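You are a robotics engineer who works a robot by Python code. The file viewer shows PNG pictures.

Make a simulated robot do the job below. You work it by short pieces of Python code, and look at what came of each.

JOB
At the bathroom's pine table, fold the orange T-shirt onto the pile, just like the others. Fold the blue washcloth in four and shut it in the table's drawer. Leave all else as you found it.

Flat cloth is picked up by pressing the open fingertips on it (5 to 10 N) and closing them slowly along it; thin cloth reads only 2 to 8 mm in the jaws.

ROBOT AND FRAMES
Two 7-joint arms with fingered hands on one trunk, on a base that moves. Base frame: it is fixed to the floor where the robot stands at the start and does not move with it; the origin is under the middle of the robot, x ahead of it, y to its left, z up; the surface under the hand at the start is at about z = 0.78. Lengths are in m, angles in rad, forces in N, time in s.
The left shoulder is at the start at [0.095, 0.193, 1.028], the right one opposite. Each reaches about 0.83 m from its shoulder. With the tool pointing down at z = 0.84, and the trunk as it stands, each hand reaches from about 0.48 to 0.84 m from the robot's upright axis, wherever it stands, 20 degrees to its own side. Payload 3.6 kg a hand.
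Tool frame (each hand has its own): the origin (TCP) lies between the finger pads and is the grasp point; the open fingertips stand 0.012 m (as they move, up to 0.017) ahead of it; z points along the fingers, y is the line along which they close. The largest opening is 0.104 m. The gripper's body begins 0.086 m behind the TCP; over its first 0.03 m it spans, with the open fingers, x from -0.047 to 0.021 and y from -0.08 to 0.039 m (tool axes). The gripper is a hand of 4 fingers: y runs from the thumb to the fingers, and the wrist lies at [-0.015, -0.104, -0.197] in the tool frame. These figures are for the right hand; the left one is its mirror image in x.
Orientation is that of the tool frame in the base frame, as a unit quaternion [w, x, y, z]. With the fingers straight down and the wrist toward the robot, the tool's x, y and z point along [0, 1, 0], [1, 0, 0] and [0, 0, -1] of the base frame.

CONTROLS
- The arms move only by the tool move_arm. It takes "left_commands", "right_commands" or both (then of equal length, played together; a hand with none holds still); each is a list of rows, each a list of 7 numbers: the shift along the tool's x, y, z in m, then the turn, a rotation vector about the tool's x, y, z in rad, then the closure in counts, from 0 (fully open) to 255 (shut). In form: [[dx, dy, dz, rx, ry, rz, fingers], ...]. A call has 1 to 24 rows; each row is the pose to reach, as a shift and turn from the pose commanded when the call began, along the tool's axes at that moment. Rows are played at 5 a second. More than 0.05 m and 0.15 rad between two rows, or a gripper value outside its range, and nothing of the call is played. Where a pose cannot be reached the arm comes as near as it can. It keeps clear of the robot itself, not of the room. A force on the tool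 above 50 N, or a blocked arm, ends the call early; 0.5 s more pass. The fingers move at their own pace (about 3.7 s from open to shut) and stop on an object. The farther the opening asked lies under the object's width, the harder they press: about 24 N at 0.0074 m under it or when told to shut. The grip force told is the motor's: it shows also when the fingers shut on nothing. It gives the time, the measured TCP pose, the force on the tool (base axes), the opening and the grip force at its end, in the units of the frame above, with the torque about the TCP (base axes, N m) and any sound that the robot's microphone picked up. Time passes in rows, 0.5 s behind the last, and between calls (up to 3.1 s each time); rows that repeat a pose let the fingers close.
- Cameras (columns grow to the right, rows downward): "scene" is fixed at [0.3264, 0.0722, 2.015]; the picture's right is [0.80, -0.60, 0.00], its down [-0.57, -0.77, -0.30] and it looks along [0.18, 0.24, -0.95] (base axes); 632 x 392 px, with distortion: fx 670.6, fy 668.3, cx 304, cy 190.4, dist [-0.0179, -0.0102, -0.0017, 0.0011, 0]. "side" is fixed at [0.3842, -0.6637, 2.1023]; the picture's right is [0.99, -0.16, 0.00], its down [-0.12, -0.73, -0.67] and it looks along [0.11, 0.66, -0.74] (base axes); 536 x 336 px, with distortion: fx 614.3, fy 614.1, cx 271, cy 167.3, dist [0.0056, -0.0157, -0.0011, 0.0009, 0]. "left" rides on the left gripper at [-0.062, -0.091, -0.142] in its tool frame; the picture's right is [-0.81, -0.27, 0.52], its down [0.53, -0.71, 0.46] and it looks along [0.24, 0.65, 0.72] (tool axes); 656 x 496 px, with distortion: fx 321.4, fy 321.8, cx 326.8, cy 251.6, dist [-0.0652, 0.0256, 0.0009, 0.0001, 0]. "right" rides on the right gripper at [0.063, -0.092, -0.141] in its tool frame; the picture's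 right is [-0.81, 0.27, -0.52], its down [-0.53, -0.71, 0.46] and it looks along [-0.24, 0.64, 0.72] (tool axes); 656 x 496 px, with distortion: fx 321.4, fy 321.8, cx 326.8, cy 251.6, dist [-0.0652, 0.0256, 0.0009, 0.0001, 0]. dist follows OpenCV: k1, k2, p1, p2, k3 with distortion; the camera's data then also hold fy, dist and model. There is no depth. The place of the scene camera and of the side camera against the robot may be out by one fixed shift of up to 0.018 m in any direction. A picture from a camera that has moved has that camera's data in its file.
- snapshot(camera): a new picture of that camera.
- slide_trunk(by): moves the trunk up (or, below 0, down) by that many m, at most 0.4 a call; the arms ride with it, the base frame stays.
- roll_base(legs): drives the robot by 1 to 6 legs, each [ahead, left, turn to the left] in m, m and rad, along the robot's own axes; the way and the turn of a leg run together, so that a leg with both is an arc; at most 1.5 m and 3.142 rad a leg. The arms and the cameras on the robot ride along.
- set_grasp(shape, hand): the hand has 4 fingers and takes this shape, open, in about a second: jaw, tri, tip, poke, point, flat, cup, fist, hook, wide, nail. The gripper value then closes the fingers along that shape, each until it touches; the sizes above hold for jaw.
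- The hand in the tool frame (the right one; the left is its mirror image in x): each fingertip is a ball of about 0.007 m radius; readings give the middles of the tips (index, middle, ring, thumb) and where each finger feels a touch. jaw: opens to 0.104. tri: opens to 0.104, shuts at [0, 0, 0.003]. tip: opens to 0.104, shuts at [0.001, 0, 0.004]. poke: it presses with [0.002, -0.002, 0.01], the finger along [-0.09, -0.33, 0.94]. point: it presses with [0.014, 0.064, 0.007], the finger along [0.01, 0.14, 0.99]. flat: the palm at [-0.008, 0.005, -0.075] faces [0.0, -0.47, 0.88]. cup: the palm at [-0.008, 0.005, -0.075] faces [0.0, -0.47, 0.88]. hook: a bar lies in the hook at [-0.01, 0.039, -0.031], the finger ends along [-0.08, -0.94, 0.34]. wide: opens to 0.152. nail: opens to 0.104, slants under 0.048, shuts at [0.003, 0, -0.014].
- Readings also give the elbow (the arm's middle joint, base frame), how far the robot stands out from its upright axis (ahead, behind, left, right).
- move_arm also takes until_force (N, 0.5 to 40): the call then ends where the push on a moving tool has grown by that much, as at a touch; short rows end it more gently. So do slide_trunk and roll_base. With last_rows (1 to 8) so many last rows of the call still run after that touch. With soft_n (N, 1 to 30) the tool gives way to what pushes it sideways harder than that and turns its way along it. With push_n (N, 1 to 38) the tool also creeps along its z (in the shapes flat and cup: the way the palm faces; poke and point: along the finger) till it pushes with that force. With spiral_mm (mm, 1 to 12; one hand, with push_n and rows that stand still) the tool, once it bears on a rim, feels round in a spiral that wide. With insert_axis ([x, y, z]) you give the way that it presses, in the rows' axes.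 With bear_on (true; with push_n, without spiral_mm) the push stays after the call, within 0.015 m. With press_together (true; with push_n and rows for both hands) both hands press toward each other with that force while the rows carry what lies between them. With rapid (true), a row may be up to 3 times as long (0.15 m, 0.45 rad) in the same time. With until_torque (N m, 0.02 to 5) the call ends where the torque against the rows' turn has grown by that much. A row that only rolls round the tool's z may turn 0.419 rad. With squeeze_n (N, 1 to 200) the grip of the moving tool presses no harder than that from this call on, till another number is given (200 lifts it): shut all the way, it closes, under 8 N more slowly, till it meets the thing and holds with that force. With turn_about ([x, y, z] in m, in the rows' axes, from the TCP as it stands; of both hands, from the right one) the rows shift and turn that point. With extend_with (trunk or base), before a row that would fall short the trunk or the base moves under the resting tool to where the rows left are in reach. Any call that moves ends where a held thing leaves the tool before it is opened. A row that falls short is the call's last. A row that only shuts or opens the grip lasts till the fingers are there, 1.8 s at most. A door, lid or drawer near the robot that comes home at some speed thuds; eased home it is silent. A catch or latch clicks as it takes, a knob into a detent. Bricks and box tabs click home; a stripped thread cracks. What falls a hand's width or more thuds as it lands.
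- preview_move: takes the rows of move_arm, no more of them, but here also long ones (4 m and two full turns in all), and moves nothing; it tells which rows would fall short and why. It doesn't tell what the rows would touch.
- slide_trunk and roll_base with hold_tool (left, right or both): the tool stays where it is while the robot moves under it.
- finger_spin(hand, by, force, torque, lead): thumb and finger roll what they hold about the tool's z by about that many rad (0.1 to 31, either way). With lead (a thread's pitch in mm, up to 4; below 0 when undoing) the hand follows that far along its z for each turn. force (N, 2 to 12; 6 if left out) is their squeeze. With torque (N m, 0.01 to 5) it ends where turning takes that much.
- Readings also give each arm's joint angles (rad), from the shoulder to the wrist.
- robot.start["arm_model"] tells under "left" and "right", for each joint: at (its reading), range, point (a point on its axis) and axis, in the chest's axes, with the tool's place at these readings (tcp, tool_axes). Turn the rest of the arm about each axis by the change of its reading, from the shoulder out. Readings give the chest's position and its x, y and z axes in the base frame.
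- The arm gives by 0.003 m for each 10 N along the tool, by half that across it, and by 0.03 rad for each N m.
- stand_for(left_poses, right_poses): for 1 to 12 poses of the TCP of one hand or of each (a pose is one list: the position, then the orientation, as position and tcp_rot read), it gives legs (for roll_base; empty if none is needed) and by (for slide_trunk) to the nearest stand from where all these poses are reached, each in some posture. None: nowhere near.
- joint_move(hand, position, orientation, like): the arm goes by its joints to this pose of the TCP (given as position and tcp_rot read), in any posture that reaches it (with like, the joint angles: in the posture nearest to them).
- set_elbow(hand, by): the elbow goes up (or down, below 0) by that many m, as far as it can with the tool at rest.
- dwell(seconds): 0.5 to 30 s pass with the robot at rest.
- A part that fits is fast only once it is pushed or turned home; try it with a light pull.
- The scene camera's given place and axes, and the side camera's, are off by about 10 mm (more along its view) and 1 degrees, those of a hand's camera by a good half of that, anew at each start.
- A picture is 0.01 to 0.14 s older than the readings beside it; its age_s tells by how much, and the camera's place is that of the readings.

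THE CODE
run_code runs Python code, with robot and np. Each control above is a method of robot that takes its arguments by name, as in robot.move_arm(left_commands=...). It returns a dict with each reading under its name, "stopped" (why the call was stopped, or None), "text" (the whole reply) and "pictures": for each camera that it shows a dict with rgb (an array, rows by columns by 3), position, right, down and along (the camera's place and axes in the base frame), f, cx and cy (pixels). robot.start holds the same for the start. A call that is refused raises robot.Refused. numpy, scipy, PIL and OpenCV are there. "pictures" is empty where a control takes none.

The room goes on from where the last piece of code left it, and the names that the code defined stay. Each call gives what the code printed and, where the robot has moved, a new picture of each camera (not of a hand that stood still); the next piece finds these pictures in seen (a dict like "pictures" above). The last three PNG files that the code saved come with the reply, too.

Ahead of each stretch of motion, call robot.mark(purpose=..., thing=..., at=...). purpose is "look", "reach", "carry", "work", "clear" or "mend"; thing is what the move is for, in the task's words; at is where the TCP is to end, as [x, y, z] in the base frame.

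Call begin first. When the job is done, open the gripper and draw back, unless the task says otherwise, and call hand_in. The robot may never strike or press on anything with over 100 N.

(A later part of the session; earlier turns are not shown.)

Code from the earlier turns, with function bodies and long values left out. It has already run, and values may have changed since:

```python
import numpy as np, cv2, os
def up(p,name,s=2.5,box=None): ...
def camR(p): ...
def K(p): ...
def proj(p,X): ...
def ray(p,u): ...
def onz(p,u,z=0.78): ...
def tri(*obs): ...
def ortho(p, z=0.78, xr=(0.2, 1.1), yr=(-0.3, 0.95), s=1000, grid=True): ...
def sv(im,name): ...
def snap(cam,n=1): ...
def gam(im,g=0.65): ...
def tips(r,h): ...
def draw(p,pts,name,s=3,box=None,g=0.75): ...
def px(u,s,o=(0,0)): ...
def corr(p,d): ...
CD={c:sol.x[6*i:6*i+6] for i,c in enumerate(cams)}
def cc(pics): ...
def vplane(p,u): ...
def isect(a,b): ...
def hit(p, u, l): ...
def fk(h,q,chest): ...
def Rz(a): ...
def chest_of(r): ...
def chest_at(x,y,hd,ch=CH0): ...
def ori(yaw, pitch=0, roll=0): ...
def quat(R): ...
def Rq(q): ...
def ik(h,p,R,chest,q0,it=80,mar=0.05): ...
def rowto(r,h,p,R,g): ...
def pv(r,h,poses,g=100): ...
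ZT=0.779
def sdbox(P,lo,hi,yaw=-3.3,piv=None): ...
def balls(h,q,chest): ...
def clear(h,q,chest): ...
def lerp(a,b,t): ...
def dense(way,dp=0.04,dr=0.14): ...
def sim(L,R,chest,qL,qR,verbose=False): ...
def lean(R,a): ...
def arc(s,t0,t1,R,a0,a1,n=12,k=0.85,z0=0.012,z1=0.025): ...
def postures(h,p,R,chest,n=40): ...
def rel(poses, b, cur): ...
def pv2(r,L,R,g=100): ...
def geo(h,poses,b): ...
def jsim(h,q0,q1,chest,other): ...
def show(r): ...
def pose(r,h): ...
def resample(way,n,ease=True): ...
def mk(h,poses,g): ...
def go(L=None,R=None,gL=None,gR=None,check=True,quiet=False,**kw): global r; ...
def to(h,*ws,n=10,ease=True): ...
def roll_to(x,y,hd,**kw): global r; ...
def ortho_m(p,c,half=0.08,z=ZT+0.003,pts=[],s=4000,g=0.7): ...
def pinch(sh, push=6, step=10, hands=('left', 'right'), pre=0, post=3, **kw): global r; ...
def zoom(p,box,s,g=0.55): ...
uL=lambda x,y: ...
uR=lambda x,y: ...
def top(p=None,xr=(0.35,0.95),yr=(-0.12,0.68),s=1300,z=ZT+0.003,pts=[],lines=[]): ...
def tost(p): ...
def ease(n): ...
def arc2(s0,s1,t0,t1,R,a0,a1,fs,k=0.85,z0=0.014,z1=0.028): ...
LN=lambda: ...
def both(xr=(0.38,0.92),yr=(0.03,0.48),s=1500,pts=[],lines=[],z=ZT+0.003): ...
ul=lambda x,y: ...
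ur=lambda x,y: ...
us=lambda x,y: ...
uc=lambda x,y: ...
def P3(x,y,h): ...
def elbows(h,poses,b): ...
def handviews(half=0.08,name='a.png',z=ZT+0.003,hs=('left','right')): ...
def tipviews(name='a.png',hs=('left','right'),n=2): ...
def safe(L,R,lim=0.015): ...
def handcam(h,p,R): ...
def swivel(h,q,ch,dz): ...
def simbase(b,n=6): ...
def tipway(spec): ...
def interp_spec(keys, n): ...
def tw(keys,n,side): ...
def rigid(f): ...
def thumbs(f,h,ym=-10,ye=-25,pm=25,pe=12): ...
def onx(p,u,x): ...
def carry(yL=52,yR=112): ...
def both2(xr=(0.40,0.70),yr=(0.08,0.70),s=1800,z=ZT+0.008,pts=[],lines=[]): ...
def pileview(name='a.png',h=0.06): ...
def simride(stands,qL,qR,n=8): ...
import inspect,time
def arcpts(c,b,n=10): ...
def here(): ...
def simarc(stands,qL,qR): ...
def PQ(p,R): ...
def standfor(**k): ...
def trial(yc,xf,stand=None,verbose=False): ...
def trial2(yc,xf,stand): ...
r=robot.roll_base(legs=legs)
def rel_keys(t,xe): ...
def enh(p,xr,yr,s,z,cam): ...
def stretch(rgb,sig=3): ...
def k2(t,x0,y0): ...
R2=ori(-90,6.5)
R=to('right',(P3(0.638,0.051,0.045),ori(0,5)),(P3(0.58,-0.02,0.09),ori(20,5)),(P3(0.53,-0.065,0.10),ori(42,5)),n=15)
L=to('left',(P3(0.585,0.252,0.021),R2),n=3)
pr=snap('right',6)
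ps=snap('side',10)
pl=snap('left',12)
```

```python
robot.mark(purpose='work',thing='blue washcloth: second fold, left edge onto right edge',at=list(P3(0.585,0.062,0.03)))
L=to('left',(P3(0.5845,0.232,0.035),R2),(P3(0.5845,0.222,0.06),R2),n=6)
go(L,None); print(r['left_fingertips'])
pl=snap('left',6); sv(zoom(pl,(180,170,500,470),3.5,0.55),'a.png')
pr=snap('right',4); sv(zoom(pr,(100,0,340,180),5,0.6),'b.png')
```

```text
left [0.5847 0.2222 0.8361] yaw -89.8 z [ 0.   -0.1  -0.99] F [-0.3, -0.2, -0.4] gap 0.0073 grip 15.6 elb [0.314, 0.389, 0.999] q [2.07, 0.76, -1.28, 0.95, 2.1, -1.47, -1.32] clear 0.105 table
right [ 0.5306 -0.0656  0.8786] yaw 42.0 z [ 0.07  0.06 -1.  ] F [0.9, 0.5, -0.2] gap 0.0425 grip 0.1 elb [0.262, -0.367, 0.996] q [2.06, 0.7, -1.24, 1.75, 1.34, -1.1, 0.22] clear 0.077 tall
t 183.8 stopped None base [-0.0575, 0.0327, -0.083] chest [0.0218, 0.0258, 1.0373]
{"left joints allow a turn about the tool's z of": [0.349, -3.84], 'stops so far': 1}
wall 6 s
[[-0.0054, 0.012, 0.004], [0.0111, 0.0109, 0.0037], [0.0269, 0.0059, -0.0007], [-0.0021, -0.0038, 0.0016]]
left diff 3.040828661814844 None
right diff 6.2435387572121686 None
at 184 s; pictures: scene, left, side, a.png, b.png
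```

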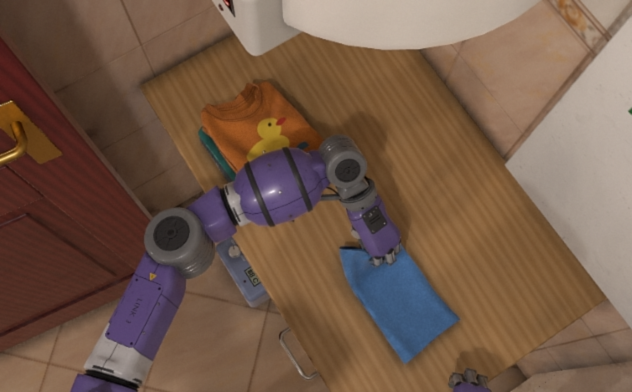

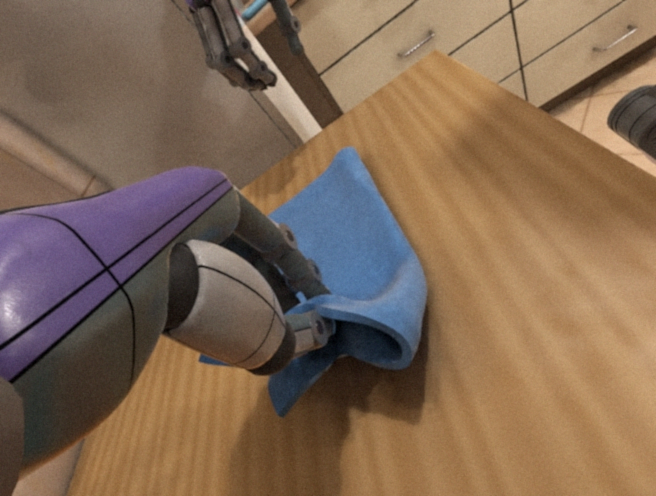

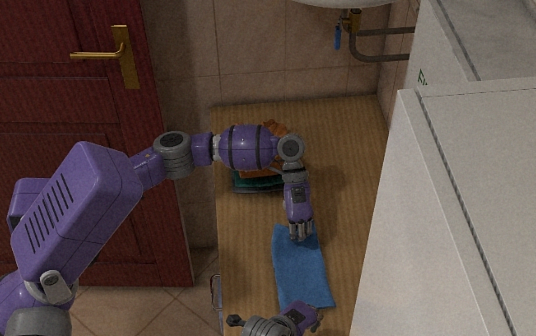

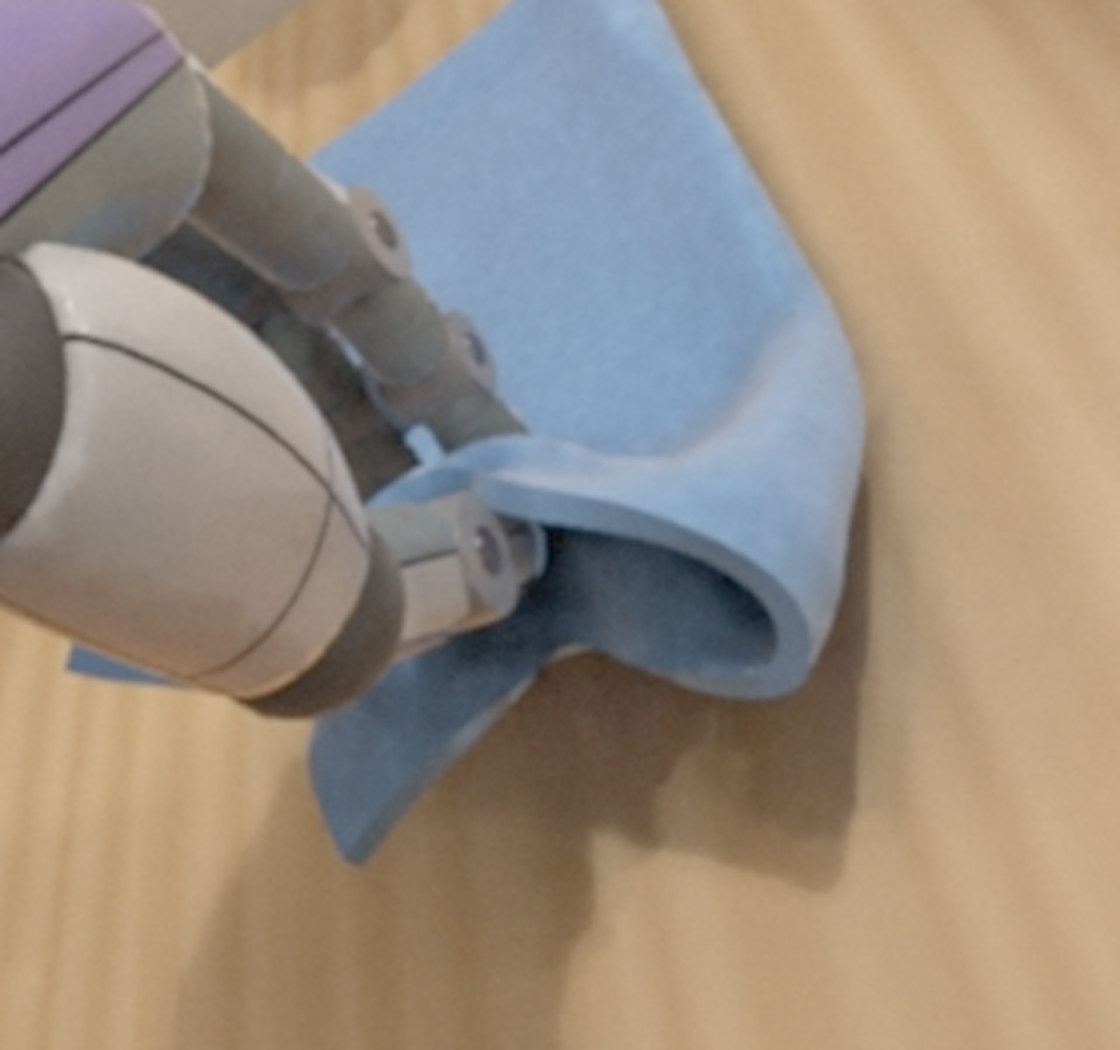

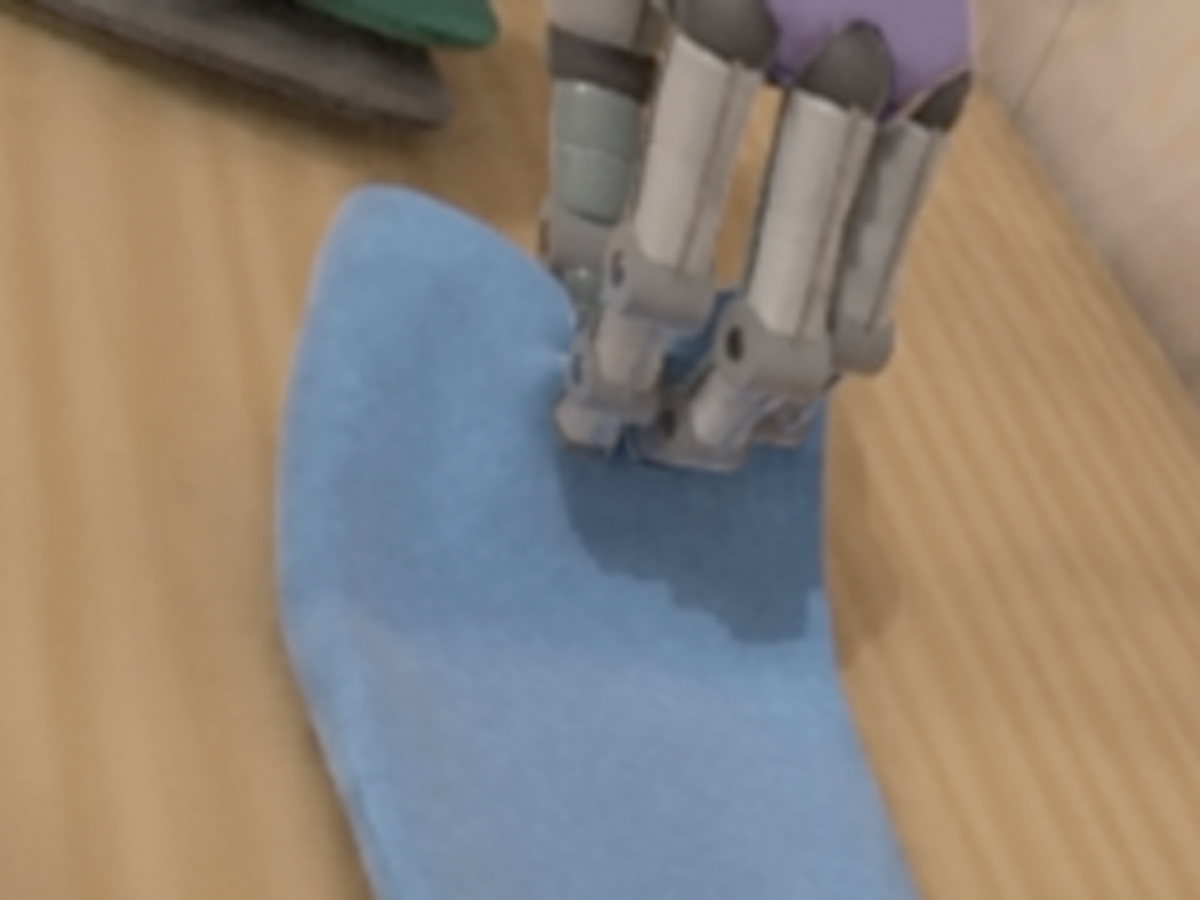

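```python
def pvt(h,W,g=150):
    t=robot.preview_move(**{h+'_commands':mk(h,W,g)})['text']; return t.split('\n')[0][:420] if 'fall short' not in t else t[:420].replace('\n',' | ')
print(pvt('left',[(P3(0.585,0.15,0.10),ori(-90,-12)),(P3(0.585,0.065,0.03),ori(-90,-35)),(P3(0.585,0.03,0.06),ori(-90,-30))],255))
cur=here()
def as_if(p,R,st):
    # pose that stands to the present base as (p,R) would to the stand st
    Q=Rz(cur[2]-st[2]); return Q@(np.array(p)-[st[0],st[1],0])+[cur[0],cur[1],0],Q@R
def drawer_rows(st,p0,p1,trav=0.22):
    W=[(np.array([0.36,0.163,0.80]),ori(-3,p0))]+[(np.array([0.36-trav*f,0.163+0.058*trav*f,0.696]),ori(-3,p0+(p1-p0)*f)) for f in np.linspace(0,1,7)]
    return [as_if(p,R,st) for p,R in W]
for h,st,p0,p1 in[('left',(-0.2,0.0,-3),40,20),('left',(-0.15,-0.05,-3),40,20),('left',(-0.15,-0.12,-3),40,40),('left',(-0.25,0.03,-3),40,20),('left',(-0.08,-0.10,40),40,20),('left',(-0.12,-0.08,25),40,20),('right',(-0.2,0.1,-3),40,20),('right',(-0.15,0.15,-25),40,20)]:
    print(h,st,p0,p1,pvt(h,drawer_rows(st,p0,p1)))
```

```text
every row is in reach
left (-0.2, 0.0, -3) 40 20 left hand would fall short: row 6, 7, 8 (row 6: joint 4 at its end (1 is at the shoulder); short by 0.007 m and 0.017 rad; the last pose is in reach with the trunk moved by 0.05 m; with extend_with the robot looks for a place from which the rows are in reach) | left fingertips at the last pose, as now bent (base frame): [[0.301, 0.19, 0.696], [0.301, 0.207, 0.695], [0.296, 0.224, 0.697], [0.285, 0.195, 0.693]]
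left (-0.15, -0.05, -3) 40 20 left hand would fall short: row 6, 7, 8 (row 6: joint 4 at its end (1 is at the shoulder); short by 0.034 m and 0.052 rad; the last pose is in reach with the trunk moved by 0.1 m; with extend_with the robot looks for a place from which the rows are in reach) | left fingertips at the last pose, as now bent (base frame): [[0.252, 0.242, 0.695], [0.253, 0.259, 0.695], [0.248, 0.275, 0.697], [0.236, 0.247, 0.693]]
left (-0.15, -0.12, -3) 40 40 every row is in reach
left (-0.25, 0.03, -3) 40 20 left hand would fall short: row 8 (row 8: joint 4 at its end (1 is at the shoulder); short by 0.038 m and 0.052 rad; the last pose is in reach with the trunk moved by 0.05 m; with extend_with the robot looks for a place from which the rows are in reach) | left fingertips at the last pose, as now bent (base frame): [[0.35, 0.159, 0.696], [0.35, 0.176, 0.695], [0.345, 0.192, 0.697], [0.334, 0.164, 0.693]]
left (-0.08, -0.1, 40) 40 20 left hand would fall short: row 8 (row 8: joint 4 at its end (1 is at the shoulder); short by 0.025 m and 0.035 rad; the last pose is in reach with the trunk moved by 0.05 m; with extend_with the robot looks for a place from which the rows are in reach) | left fingertips at the last pose, as now bent (base frame): [[0.298, 0.059, 0.696], [0.31, 0.072, 0.696], [0.317, 0.087, 0.698], [0.29, 0.074, 0.693]]
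left (-0.12, -0.08, 25) 40 20 left hand would fall short: row 7, 8 (row 7: joint 4 at its end (1 is at the shoulder); short by 0.014 m and 0.017 rad; the last pose is in reach with the trunk moved by 0.05 m; with extend_with the robot looks for a place from which the rows are in reach) | left fingertips at the last pose, as now bent (base frame): [[0.303, 0.113, 0.696], [0.312, 0.128, 0.696], [0.315, 0.145, 0.698], [0.292, 0.125, 0.693]]
right (-0.2, 0.1, -3) 40 20 every row is in reach
right (-0.15, 0.15, -25) 40 20 every row is in reach
at 184 s; pictures: scene, side
```

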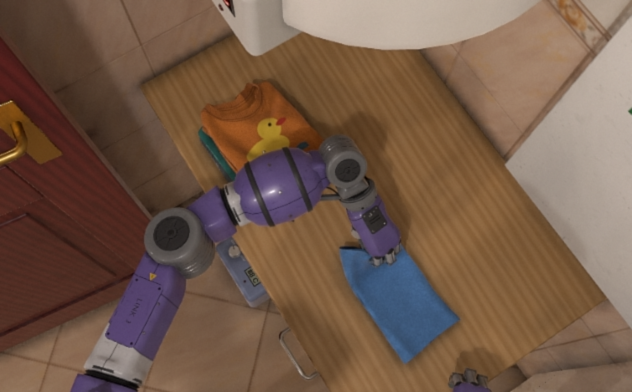

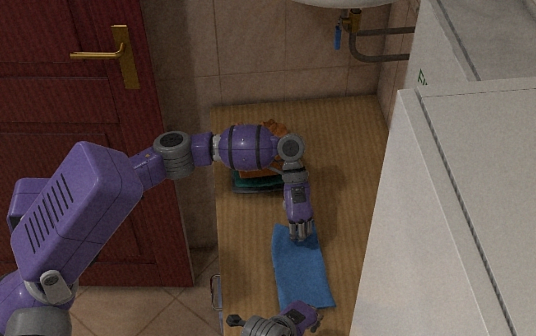

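```python
L=to('left',(P3(0.585,0.197,0.084),ori(-90,-2)),(P3(0.585,0.155,0.095),ori(-90,-12)),(P3(0.585,0.112,0.082),ori(-90,-24)),(P3(0.585,0.085,0.055),ori(-90,-32)),n=11)
R=to('right',(P3(0.475,-0.075,0.10),ori(30,10)),n=11)
safe(L,R)
go(L,R); print(r['left_fingertips'])
sv(both((0.48,0.72),(-0.05,0.30),2200),'c.png')
pl=snap('left',4); sv(zoom(pl,(180,170,520,496),3.2,0.55),'a.png')
pr=snap('right',4); sv(zoom(pr,(120,0,400,240),4,0.6),'b.png')
```

```text
{'errL': 0, 'errR': 0, 'room': (0.082, 'right tall', 0), 'arms': np.float64(0.139)}
left [0.5846 0.0846 0.8351] yaw -90.0 z [ 0.    0.52 -0.85] F [-0.3, -0.1, -0.2] gap 0.0058 grip 15.3 elb [0.366, 0.241, 1.044] q [2.27, 0.26, -1.57, 0.9, 1.68, -1.55, -0.84] clear 0.103 table
right [ 0.4754 -0.0747  0.8785] yaw 30.3 z [ 0.14  0.09 -0.99] F [0.4, 0.7, -0.3] gap 0.0425 grip 0.0 elb [0.227, -0.402, 0.988] q [2.0, 0.85, -1.22, 2.12, 1.07, -1.14, 0.68] clear 0.138 tall
t 186.5 stopped None base [-0.0575, 0.0327, -0.083] chest [0.0218, 0.0259, 1.0374]
{"left joints allow a turn about the tool's z of": [0.349, -1.745], "right joints allow a turn about the tool's z of": [2.269, -3.491], 'stops so far': 1}
wall 12 s
[[-0.0048, 0.0108, 0.0041], [0.0108, 0.0101, 0.0024], [0.0266, 0.0057, -0.0004], [-0.0017, -0.0058, 0.0021]]
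left diff 4.64931136080514 None
right diff 15.45594635129819 None
at 186 s; pictures: scene, right, left, side, c.png, a.png, b.png
```

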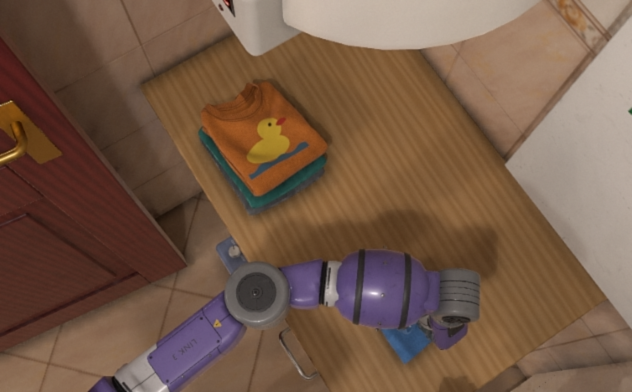

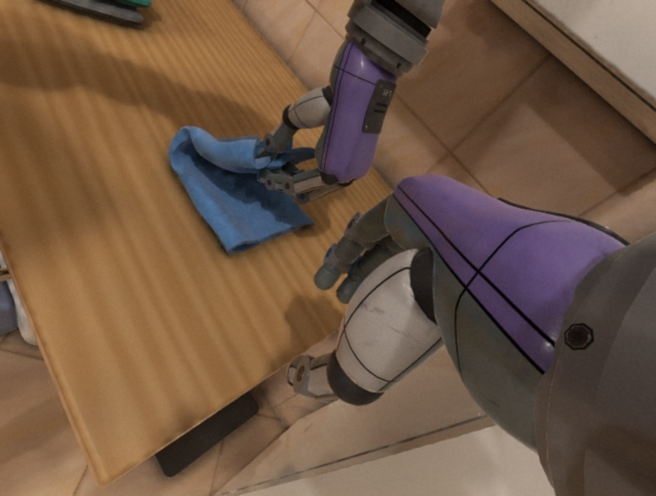

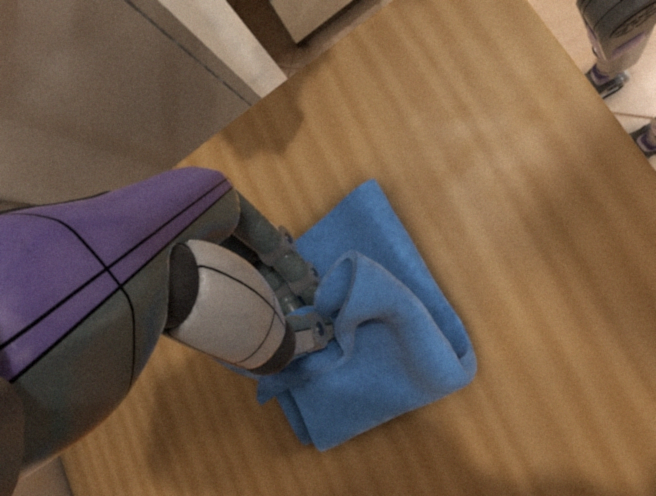

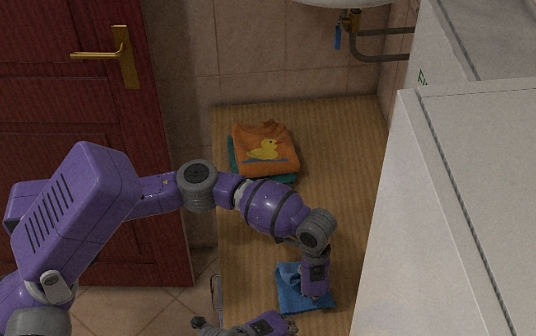

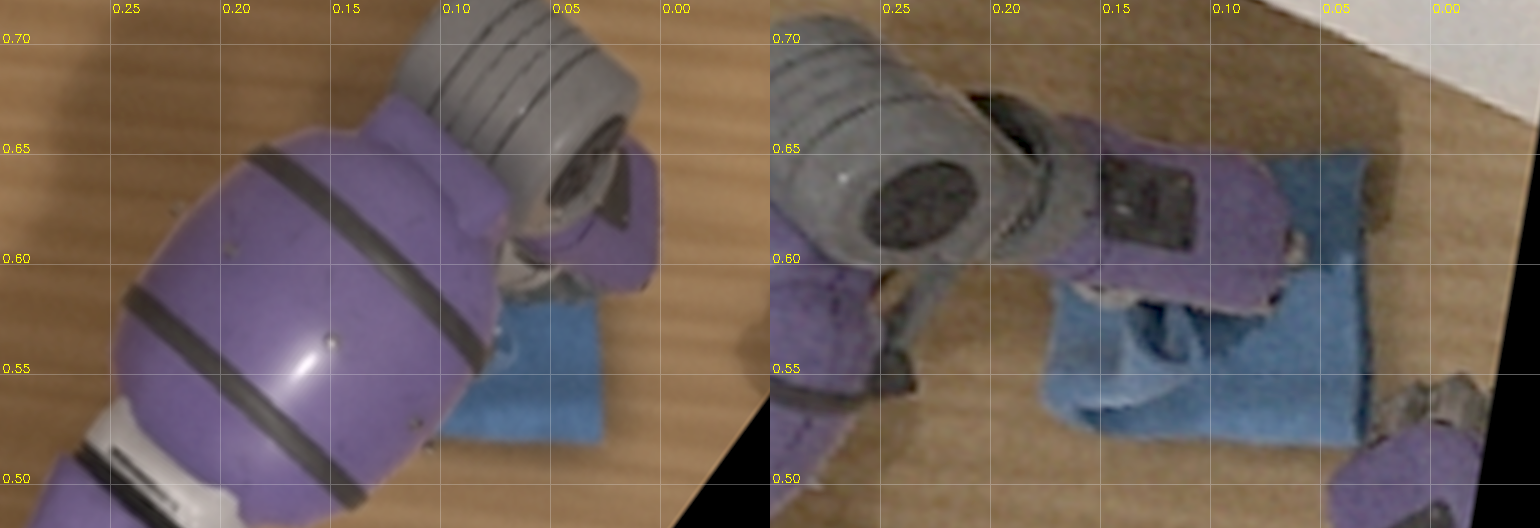

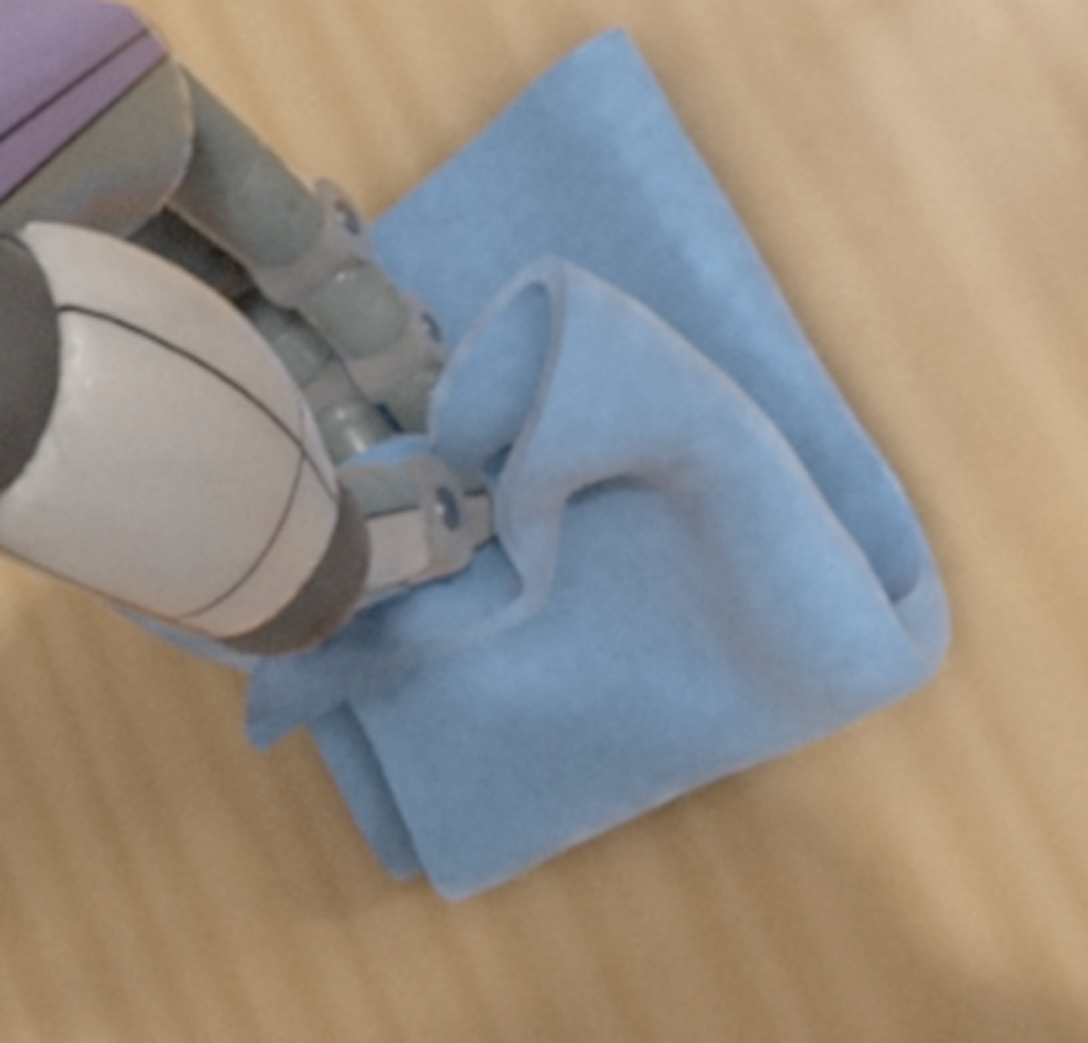

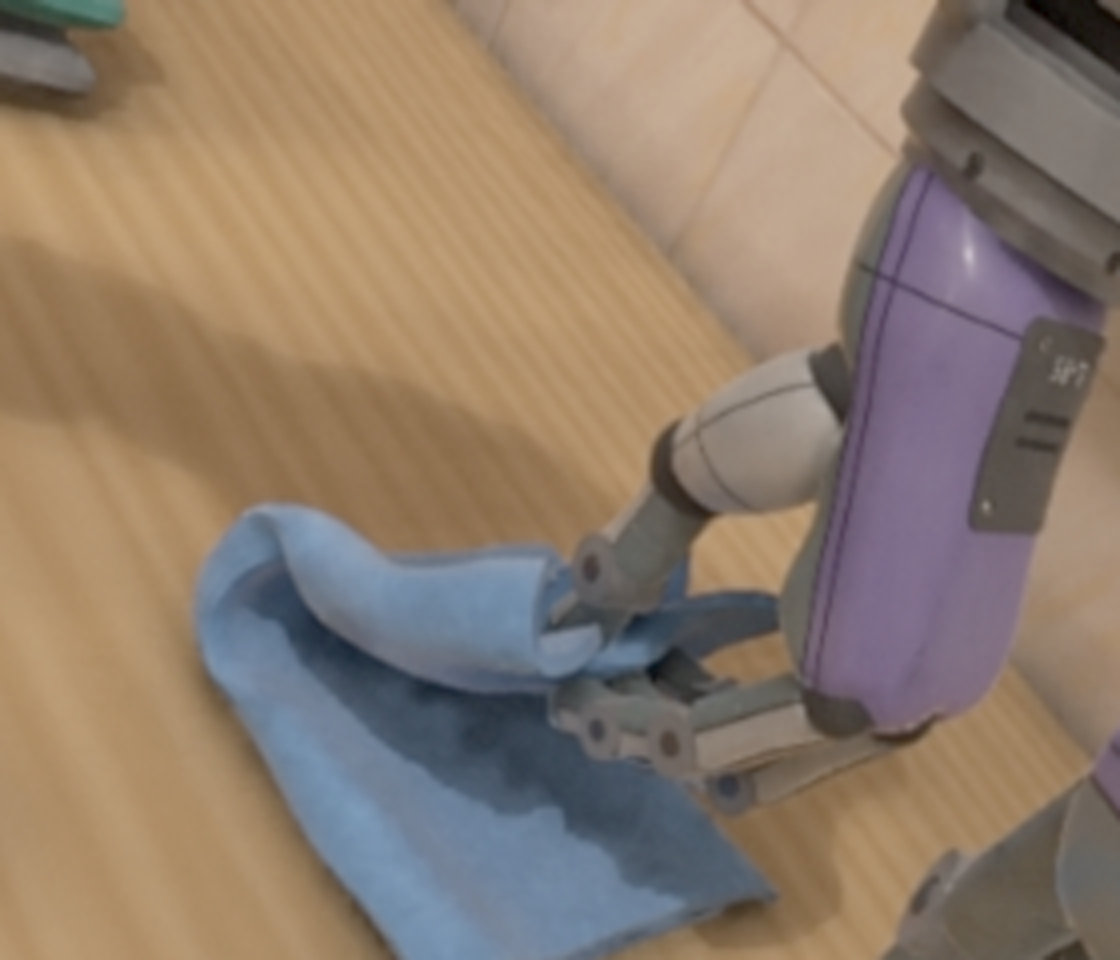

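```python
cl=corr(pl,CD['left']); cr=corr(pr,CD['right'])
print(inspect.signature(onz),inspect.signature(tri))
for nm,uv in[('spine near',(474,378)),('spine far',(322,450)),('spine mid',(400,414))]:
    print(nm,[np.round(onz(cl,*uv,ZT+h),3)[:2].tolist() for h in(0.01,0.02,0.03)])
print('low corner',np.round(onz(cl,374,179,ZT+0.006),3), np.round(onz(cr,228,253,ZT+0.006),3), np.round(onz(cr,313,224,ZT+0.003),3))
print('spine (right cam)',[np.round(onz(cr,169,152,ZT+h),3)[:2].tolist() for h in(0.01,0.02,0.03)])
print('top near corner',tri([(cl,353,250),(cr,254,155)]) if 1 else '')
sv(np.concatenate([ortho_m(cl,[0.585,0.1,0],0.1,ZT+0.012,pts=tips(r,'left'),s=3500),ortho_m(cr,[0.585,0.1,0],0.1,ZT+0.012,pts=tips(r,'left'),s=3500)],1),'a.png')
```

```text
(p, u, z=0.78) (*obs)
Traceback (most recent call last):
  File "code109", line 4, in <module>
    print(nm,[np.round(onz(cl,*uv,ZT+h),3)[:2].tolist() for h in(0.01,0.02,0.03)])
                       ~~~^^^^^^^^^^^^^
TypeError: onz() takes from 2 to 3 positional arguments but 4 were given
at 186 s; pictures: none, as the robot has not moved
```

```python
for nm,uv in[('spine near',(474,378)),('spine far',(322,450)),('spine mid',(400,414))]:
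    print(nm,[np.round(onz(cl,uv,ZT+h),3)[:2].tolist() for h in(0.01,0.02,0.03)])
print('low corner',np.round(onz(cl,(374,179),ZT+0.006),3), np.round(onz(cr,(228,253),ZT+0.006),3), np.round(onz(cr,(313,224),ZT+0.003),3))
print('spine (right cam)',[np.round(onz(cr,(169,152),ZT+h),3)[:2].tolist() for h in(0.01,0.02,0.03)])
print('top near corner',tri((cl,(353,250)),(cr,(254,155))))
sv(np.concatenate([ortho_m(cl,[0.585,0.1,0],0.1,ZT+0.012,pts=tips(r,'left'),s=3500),ortho_m(cr,[0.585,0.1,0],0.1,ZT+0.012,pts=tips(r,'left'),s=3500)],1),'a.png')
```

```text
spine near [[[0.534, 0.162, 0.789]], [[0.534, 0.158, 0.799]], [[0.533, 0.154, 0.809]]]
spine far [[[0.647, 0.161, 0.789]], [[0.64, 0.158, 0.799]], [[0.634, 0.154, 0.809]]]
spine mid [[[0.586, 0.162, 0.789]], [[0.582, 0.158, 0.799]], [[0.579, 0.154, 0.809]]]
low corner [[0.52  0.026 0.785]] [[0.522 0.027 0.785]] [[0.651 0.03  0.782]]
spine (right cam) [[[0.529, 0.151, 0.789]], [[0.521, 0.14, 0.799]], [[0.513, 0.13, 0.809]]]
top near corner (array([0.5427, 0.0682, 0.861 ]), [array([1.5, 0.3]), array([0.8, 0.2])])
at 186 s; pictures: a.png
```

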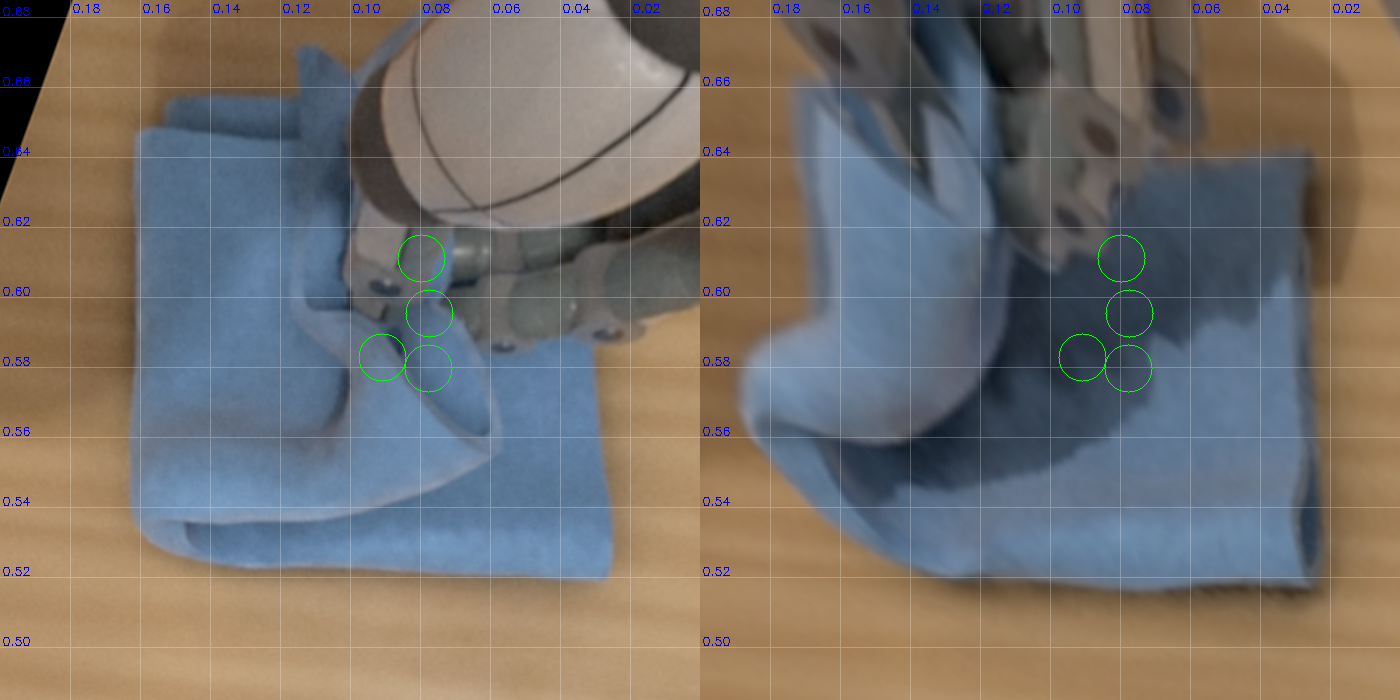

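```python
L=to('left',(P3(0.585,0.070,0.046),ori(-90,-35)),(P3(0.585,0.060,0.032),ori(-90,-36)),n=5)
go(L,None); print(tips(r,'left').round(4))
pl=snap('left',4); pr=snap('right',4); cl=corr(pl,CD['left']); cr=corr(pr,CD['right'])
sv(np.concatenate([ortho_m(cl,[0.585,0.1,0],0.1,ZT+0.014,pts=tips(r,'left'),s=3500),ortho_m(cr,[0.585,0.1,0],0.1,ZT+0.006,pts=tips(r,'left'),s=3500)],1),'a.png')
sv(zoom(pr,(150,80,370,270),5,0.6),'b.png')
```

```text
left [0.585  0.0601 0.8101] yaw -89.8 z [ 0.    0.59 -0.81] F [0.3, 0.1, 0.1] gap 0.0048 grip 15.5 elb [0.367, 0.2, 1.035] q [2.25, 0.12, -1.65, 0.78, 1.66, -1.54, -0.83] clear 0.075 table
right [ 0.4748 -0.0752  0.8787] yaw 30.3 z [ 0.14  0.09 -0.99] F [0.5, 0.8, -0.3] gap 0.0425 grip 0.1 elb [0.226, -0.402, 0.988] q [2.0, 0.85, -1.22, 2.12, 1.07, -1.15, 0.68] clear 0.139 tall
t 187.9 stopped None base [-0.0575, 0.0327, -0.083] chest [0.022, 0.0258, 1.0362]
{"left joints allow a turn about the tool's z of": [0.175, -1.222], 'stops so far': 1}
wall 6 s
[[0.5791 0.0537 0.8017]
 [0.5965 0.0549 0.8011]
 [0.6116 0.0553 0.8071]
 [0.5833 0.066  0.8118]]
left diff 3.5412978625754 None
right diff 9.23706419649882 None
at 188 s; pictures: scene, left, side, a.png, b.png
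```

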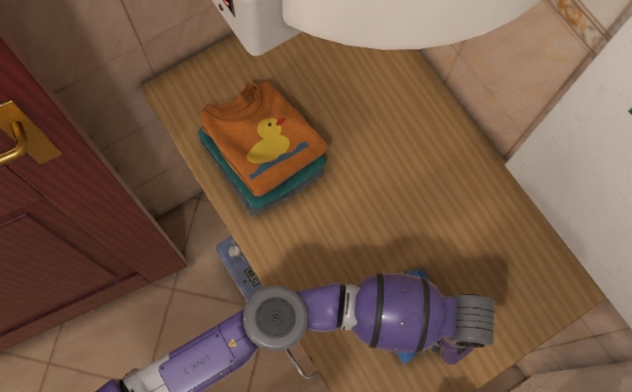

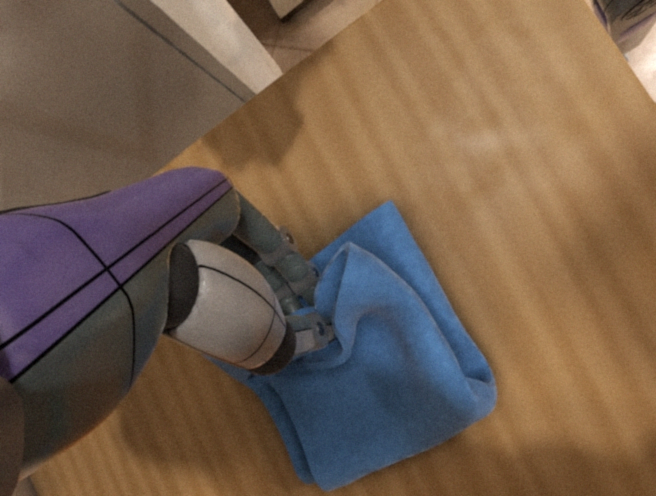

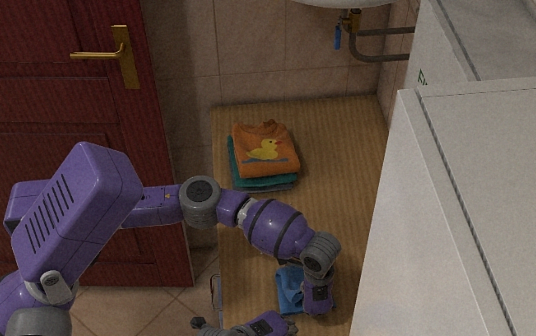

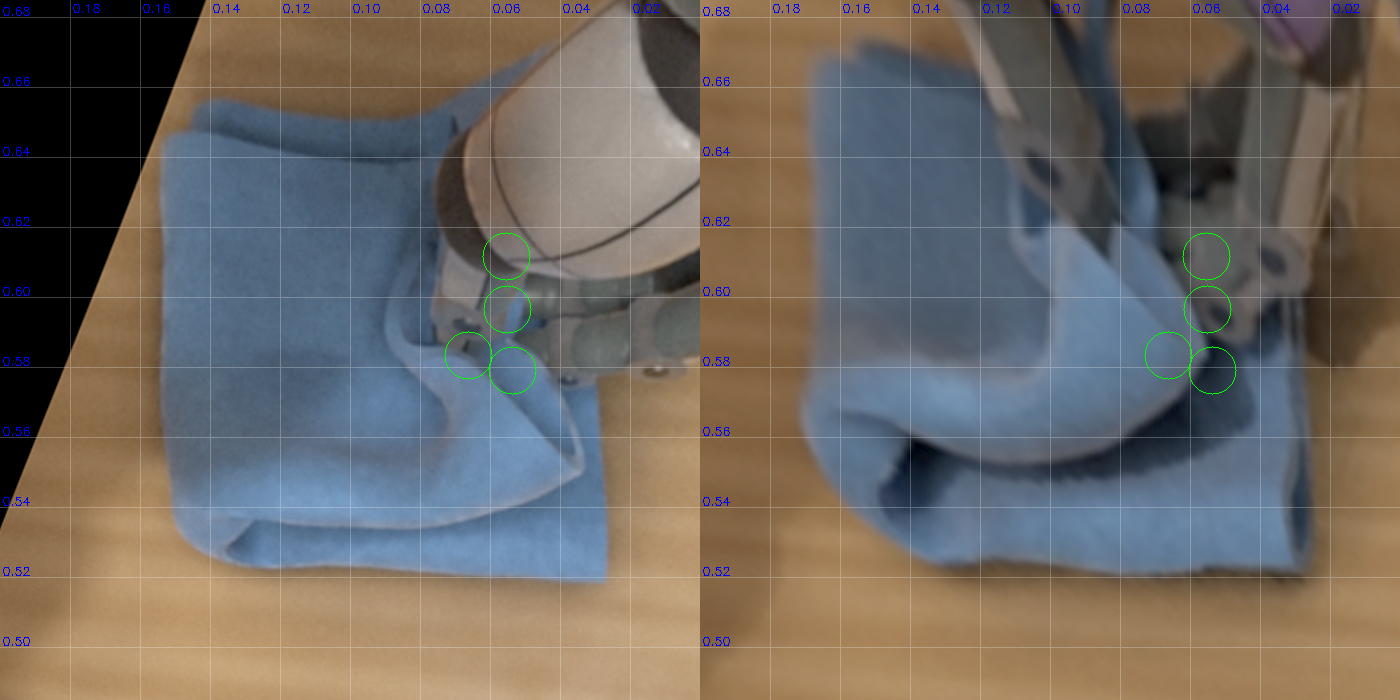

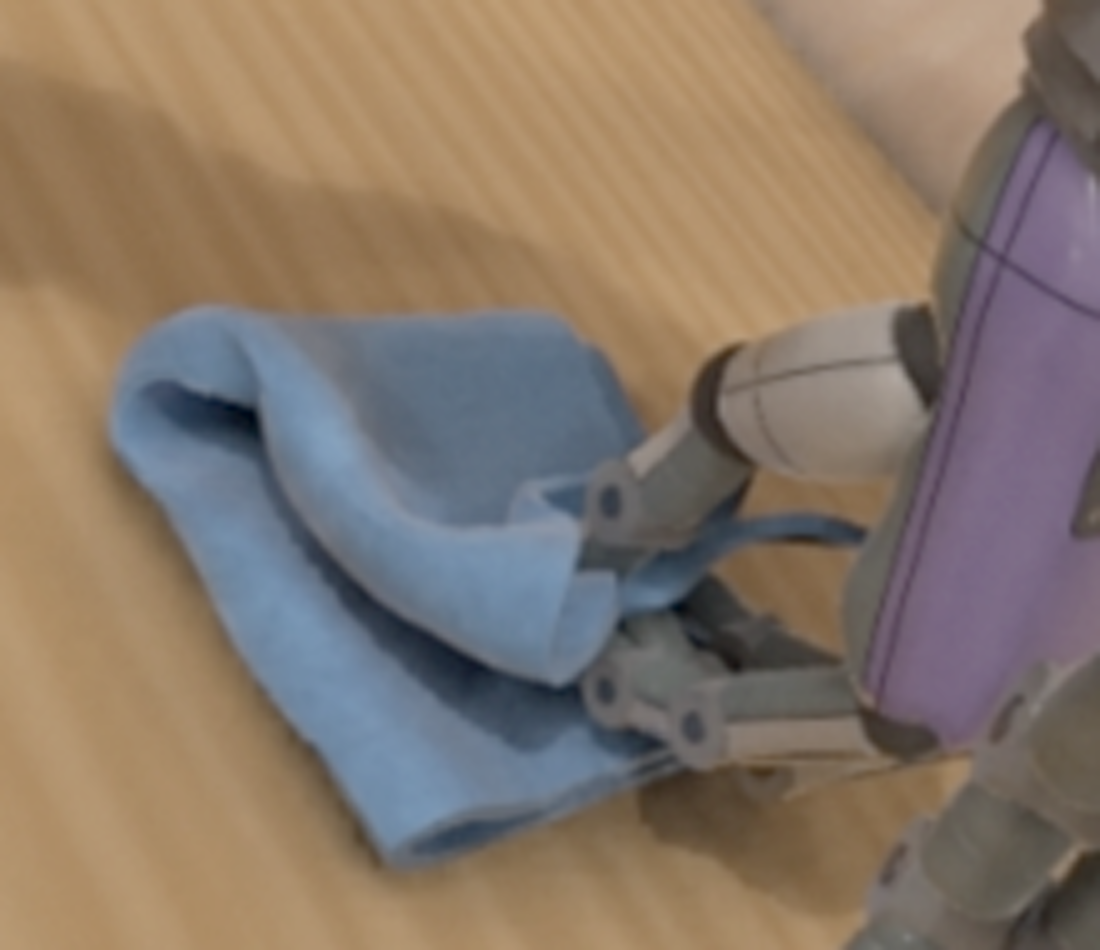

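```python
t=r['left_position']+Rq(r['left_tcp_rot'])@[0,-0.0075,0.003]; print(t)
L,gL=tw([(0,t[0],t[1],t[2]-ZT,-90,-36,0,255),(2,0.585,t[1]-0.006,0.031,-90,-31,0,255),(3,0.585,t[1]-0.006,0.031,-90,-25,0,235),(7,0.585,t[1]-0.007,0.031,-90,-4,0,180),(11,0.585,0.036,0.035,-90,4,0,170),(14,0.585,0.03,0.075,-90,5,0,160)],14,-1)
gL=[int(round(g)) for g in gL]
safe(L,None)
robot.mark(purpose='clear',thing='blue washcloth: let go of the second fold',at=list(L[-1][0]))
go(L,None,gL)
pl=snap('left',4); pr=snap('right',4); cl=corr(pl,CD['left']); cr=corr(pr,CD['right'])
sv(np.concatenate([ortho_m(cl,[0.585,0.08,0],0.1,ZT+0.014,s=3500),ortho_m(cr,[0.585,0.08,0],0.1,ZT+0.012,s=3500)],1),'a.png')
sv(zoom(pr,(150,80,370,280),5,0.6),'b.png')
```

```text
[0.585  0.0679 0.8121]
{'errL': 0, 'errR': 0, 'room': (0.076, 'left table', 0), 'arms': np.float64(0.106)}
left [0.5857 0.0043 0.8593] yaw -90.1 z [-0.   -0.09 -1.  ] F [0.0, -0.1, 0.0] gap 0.0382 grip 0.1 elb [0.36, 0.281, 1.01] q [2.13, 0.38, -1.32, 0.99, 1.97, -1.26, -0.95] clear 0.126 wcab
right [ 0.4747 -0.0752  0.8788] yaw 30.3 z [ 0.14  0.09 -0.99] F [0.4, 0.7, -0.3] gap 0.0425 grip 0.0 elb [0.226, -0.402, 0.988] q [2.0, 0.85, -1.22, 2.12, 1.07, -1.14, 0.68] clear 0.139 tall
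t 191.1 stopped None base [-0.0575, 0.0327, -0.083] chest [0.0217, 0.0258, 1.0371]
{"left joints allow a turn about the tool's z of": [0.349, -3.142], 'stops so far': 1}
wall 11 s
left diff 2.9843534864280095 None
right diff 6.920456128704433 None
at 191 s; pictures: scene, left, side, a.png, b.png
```

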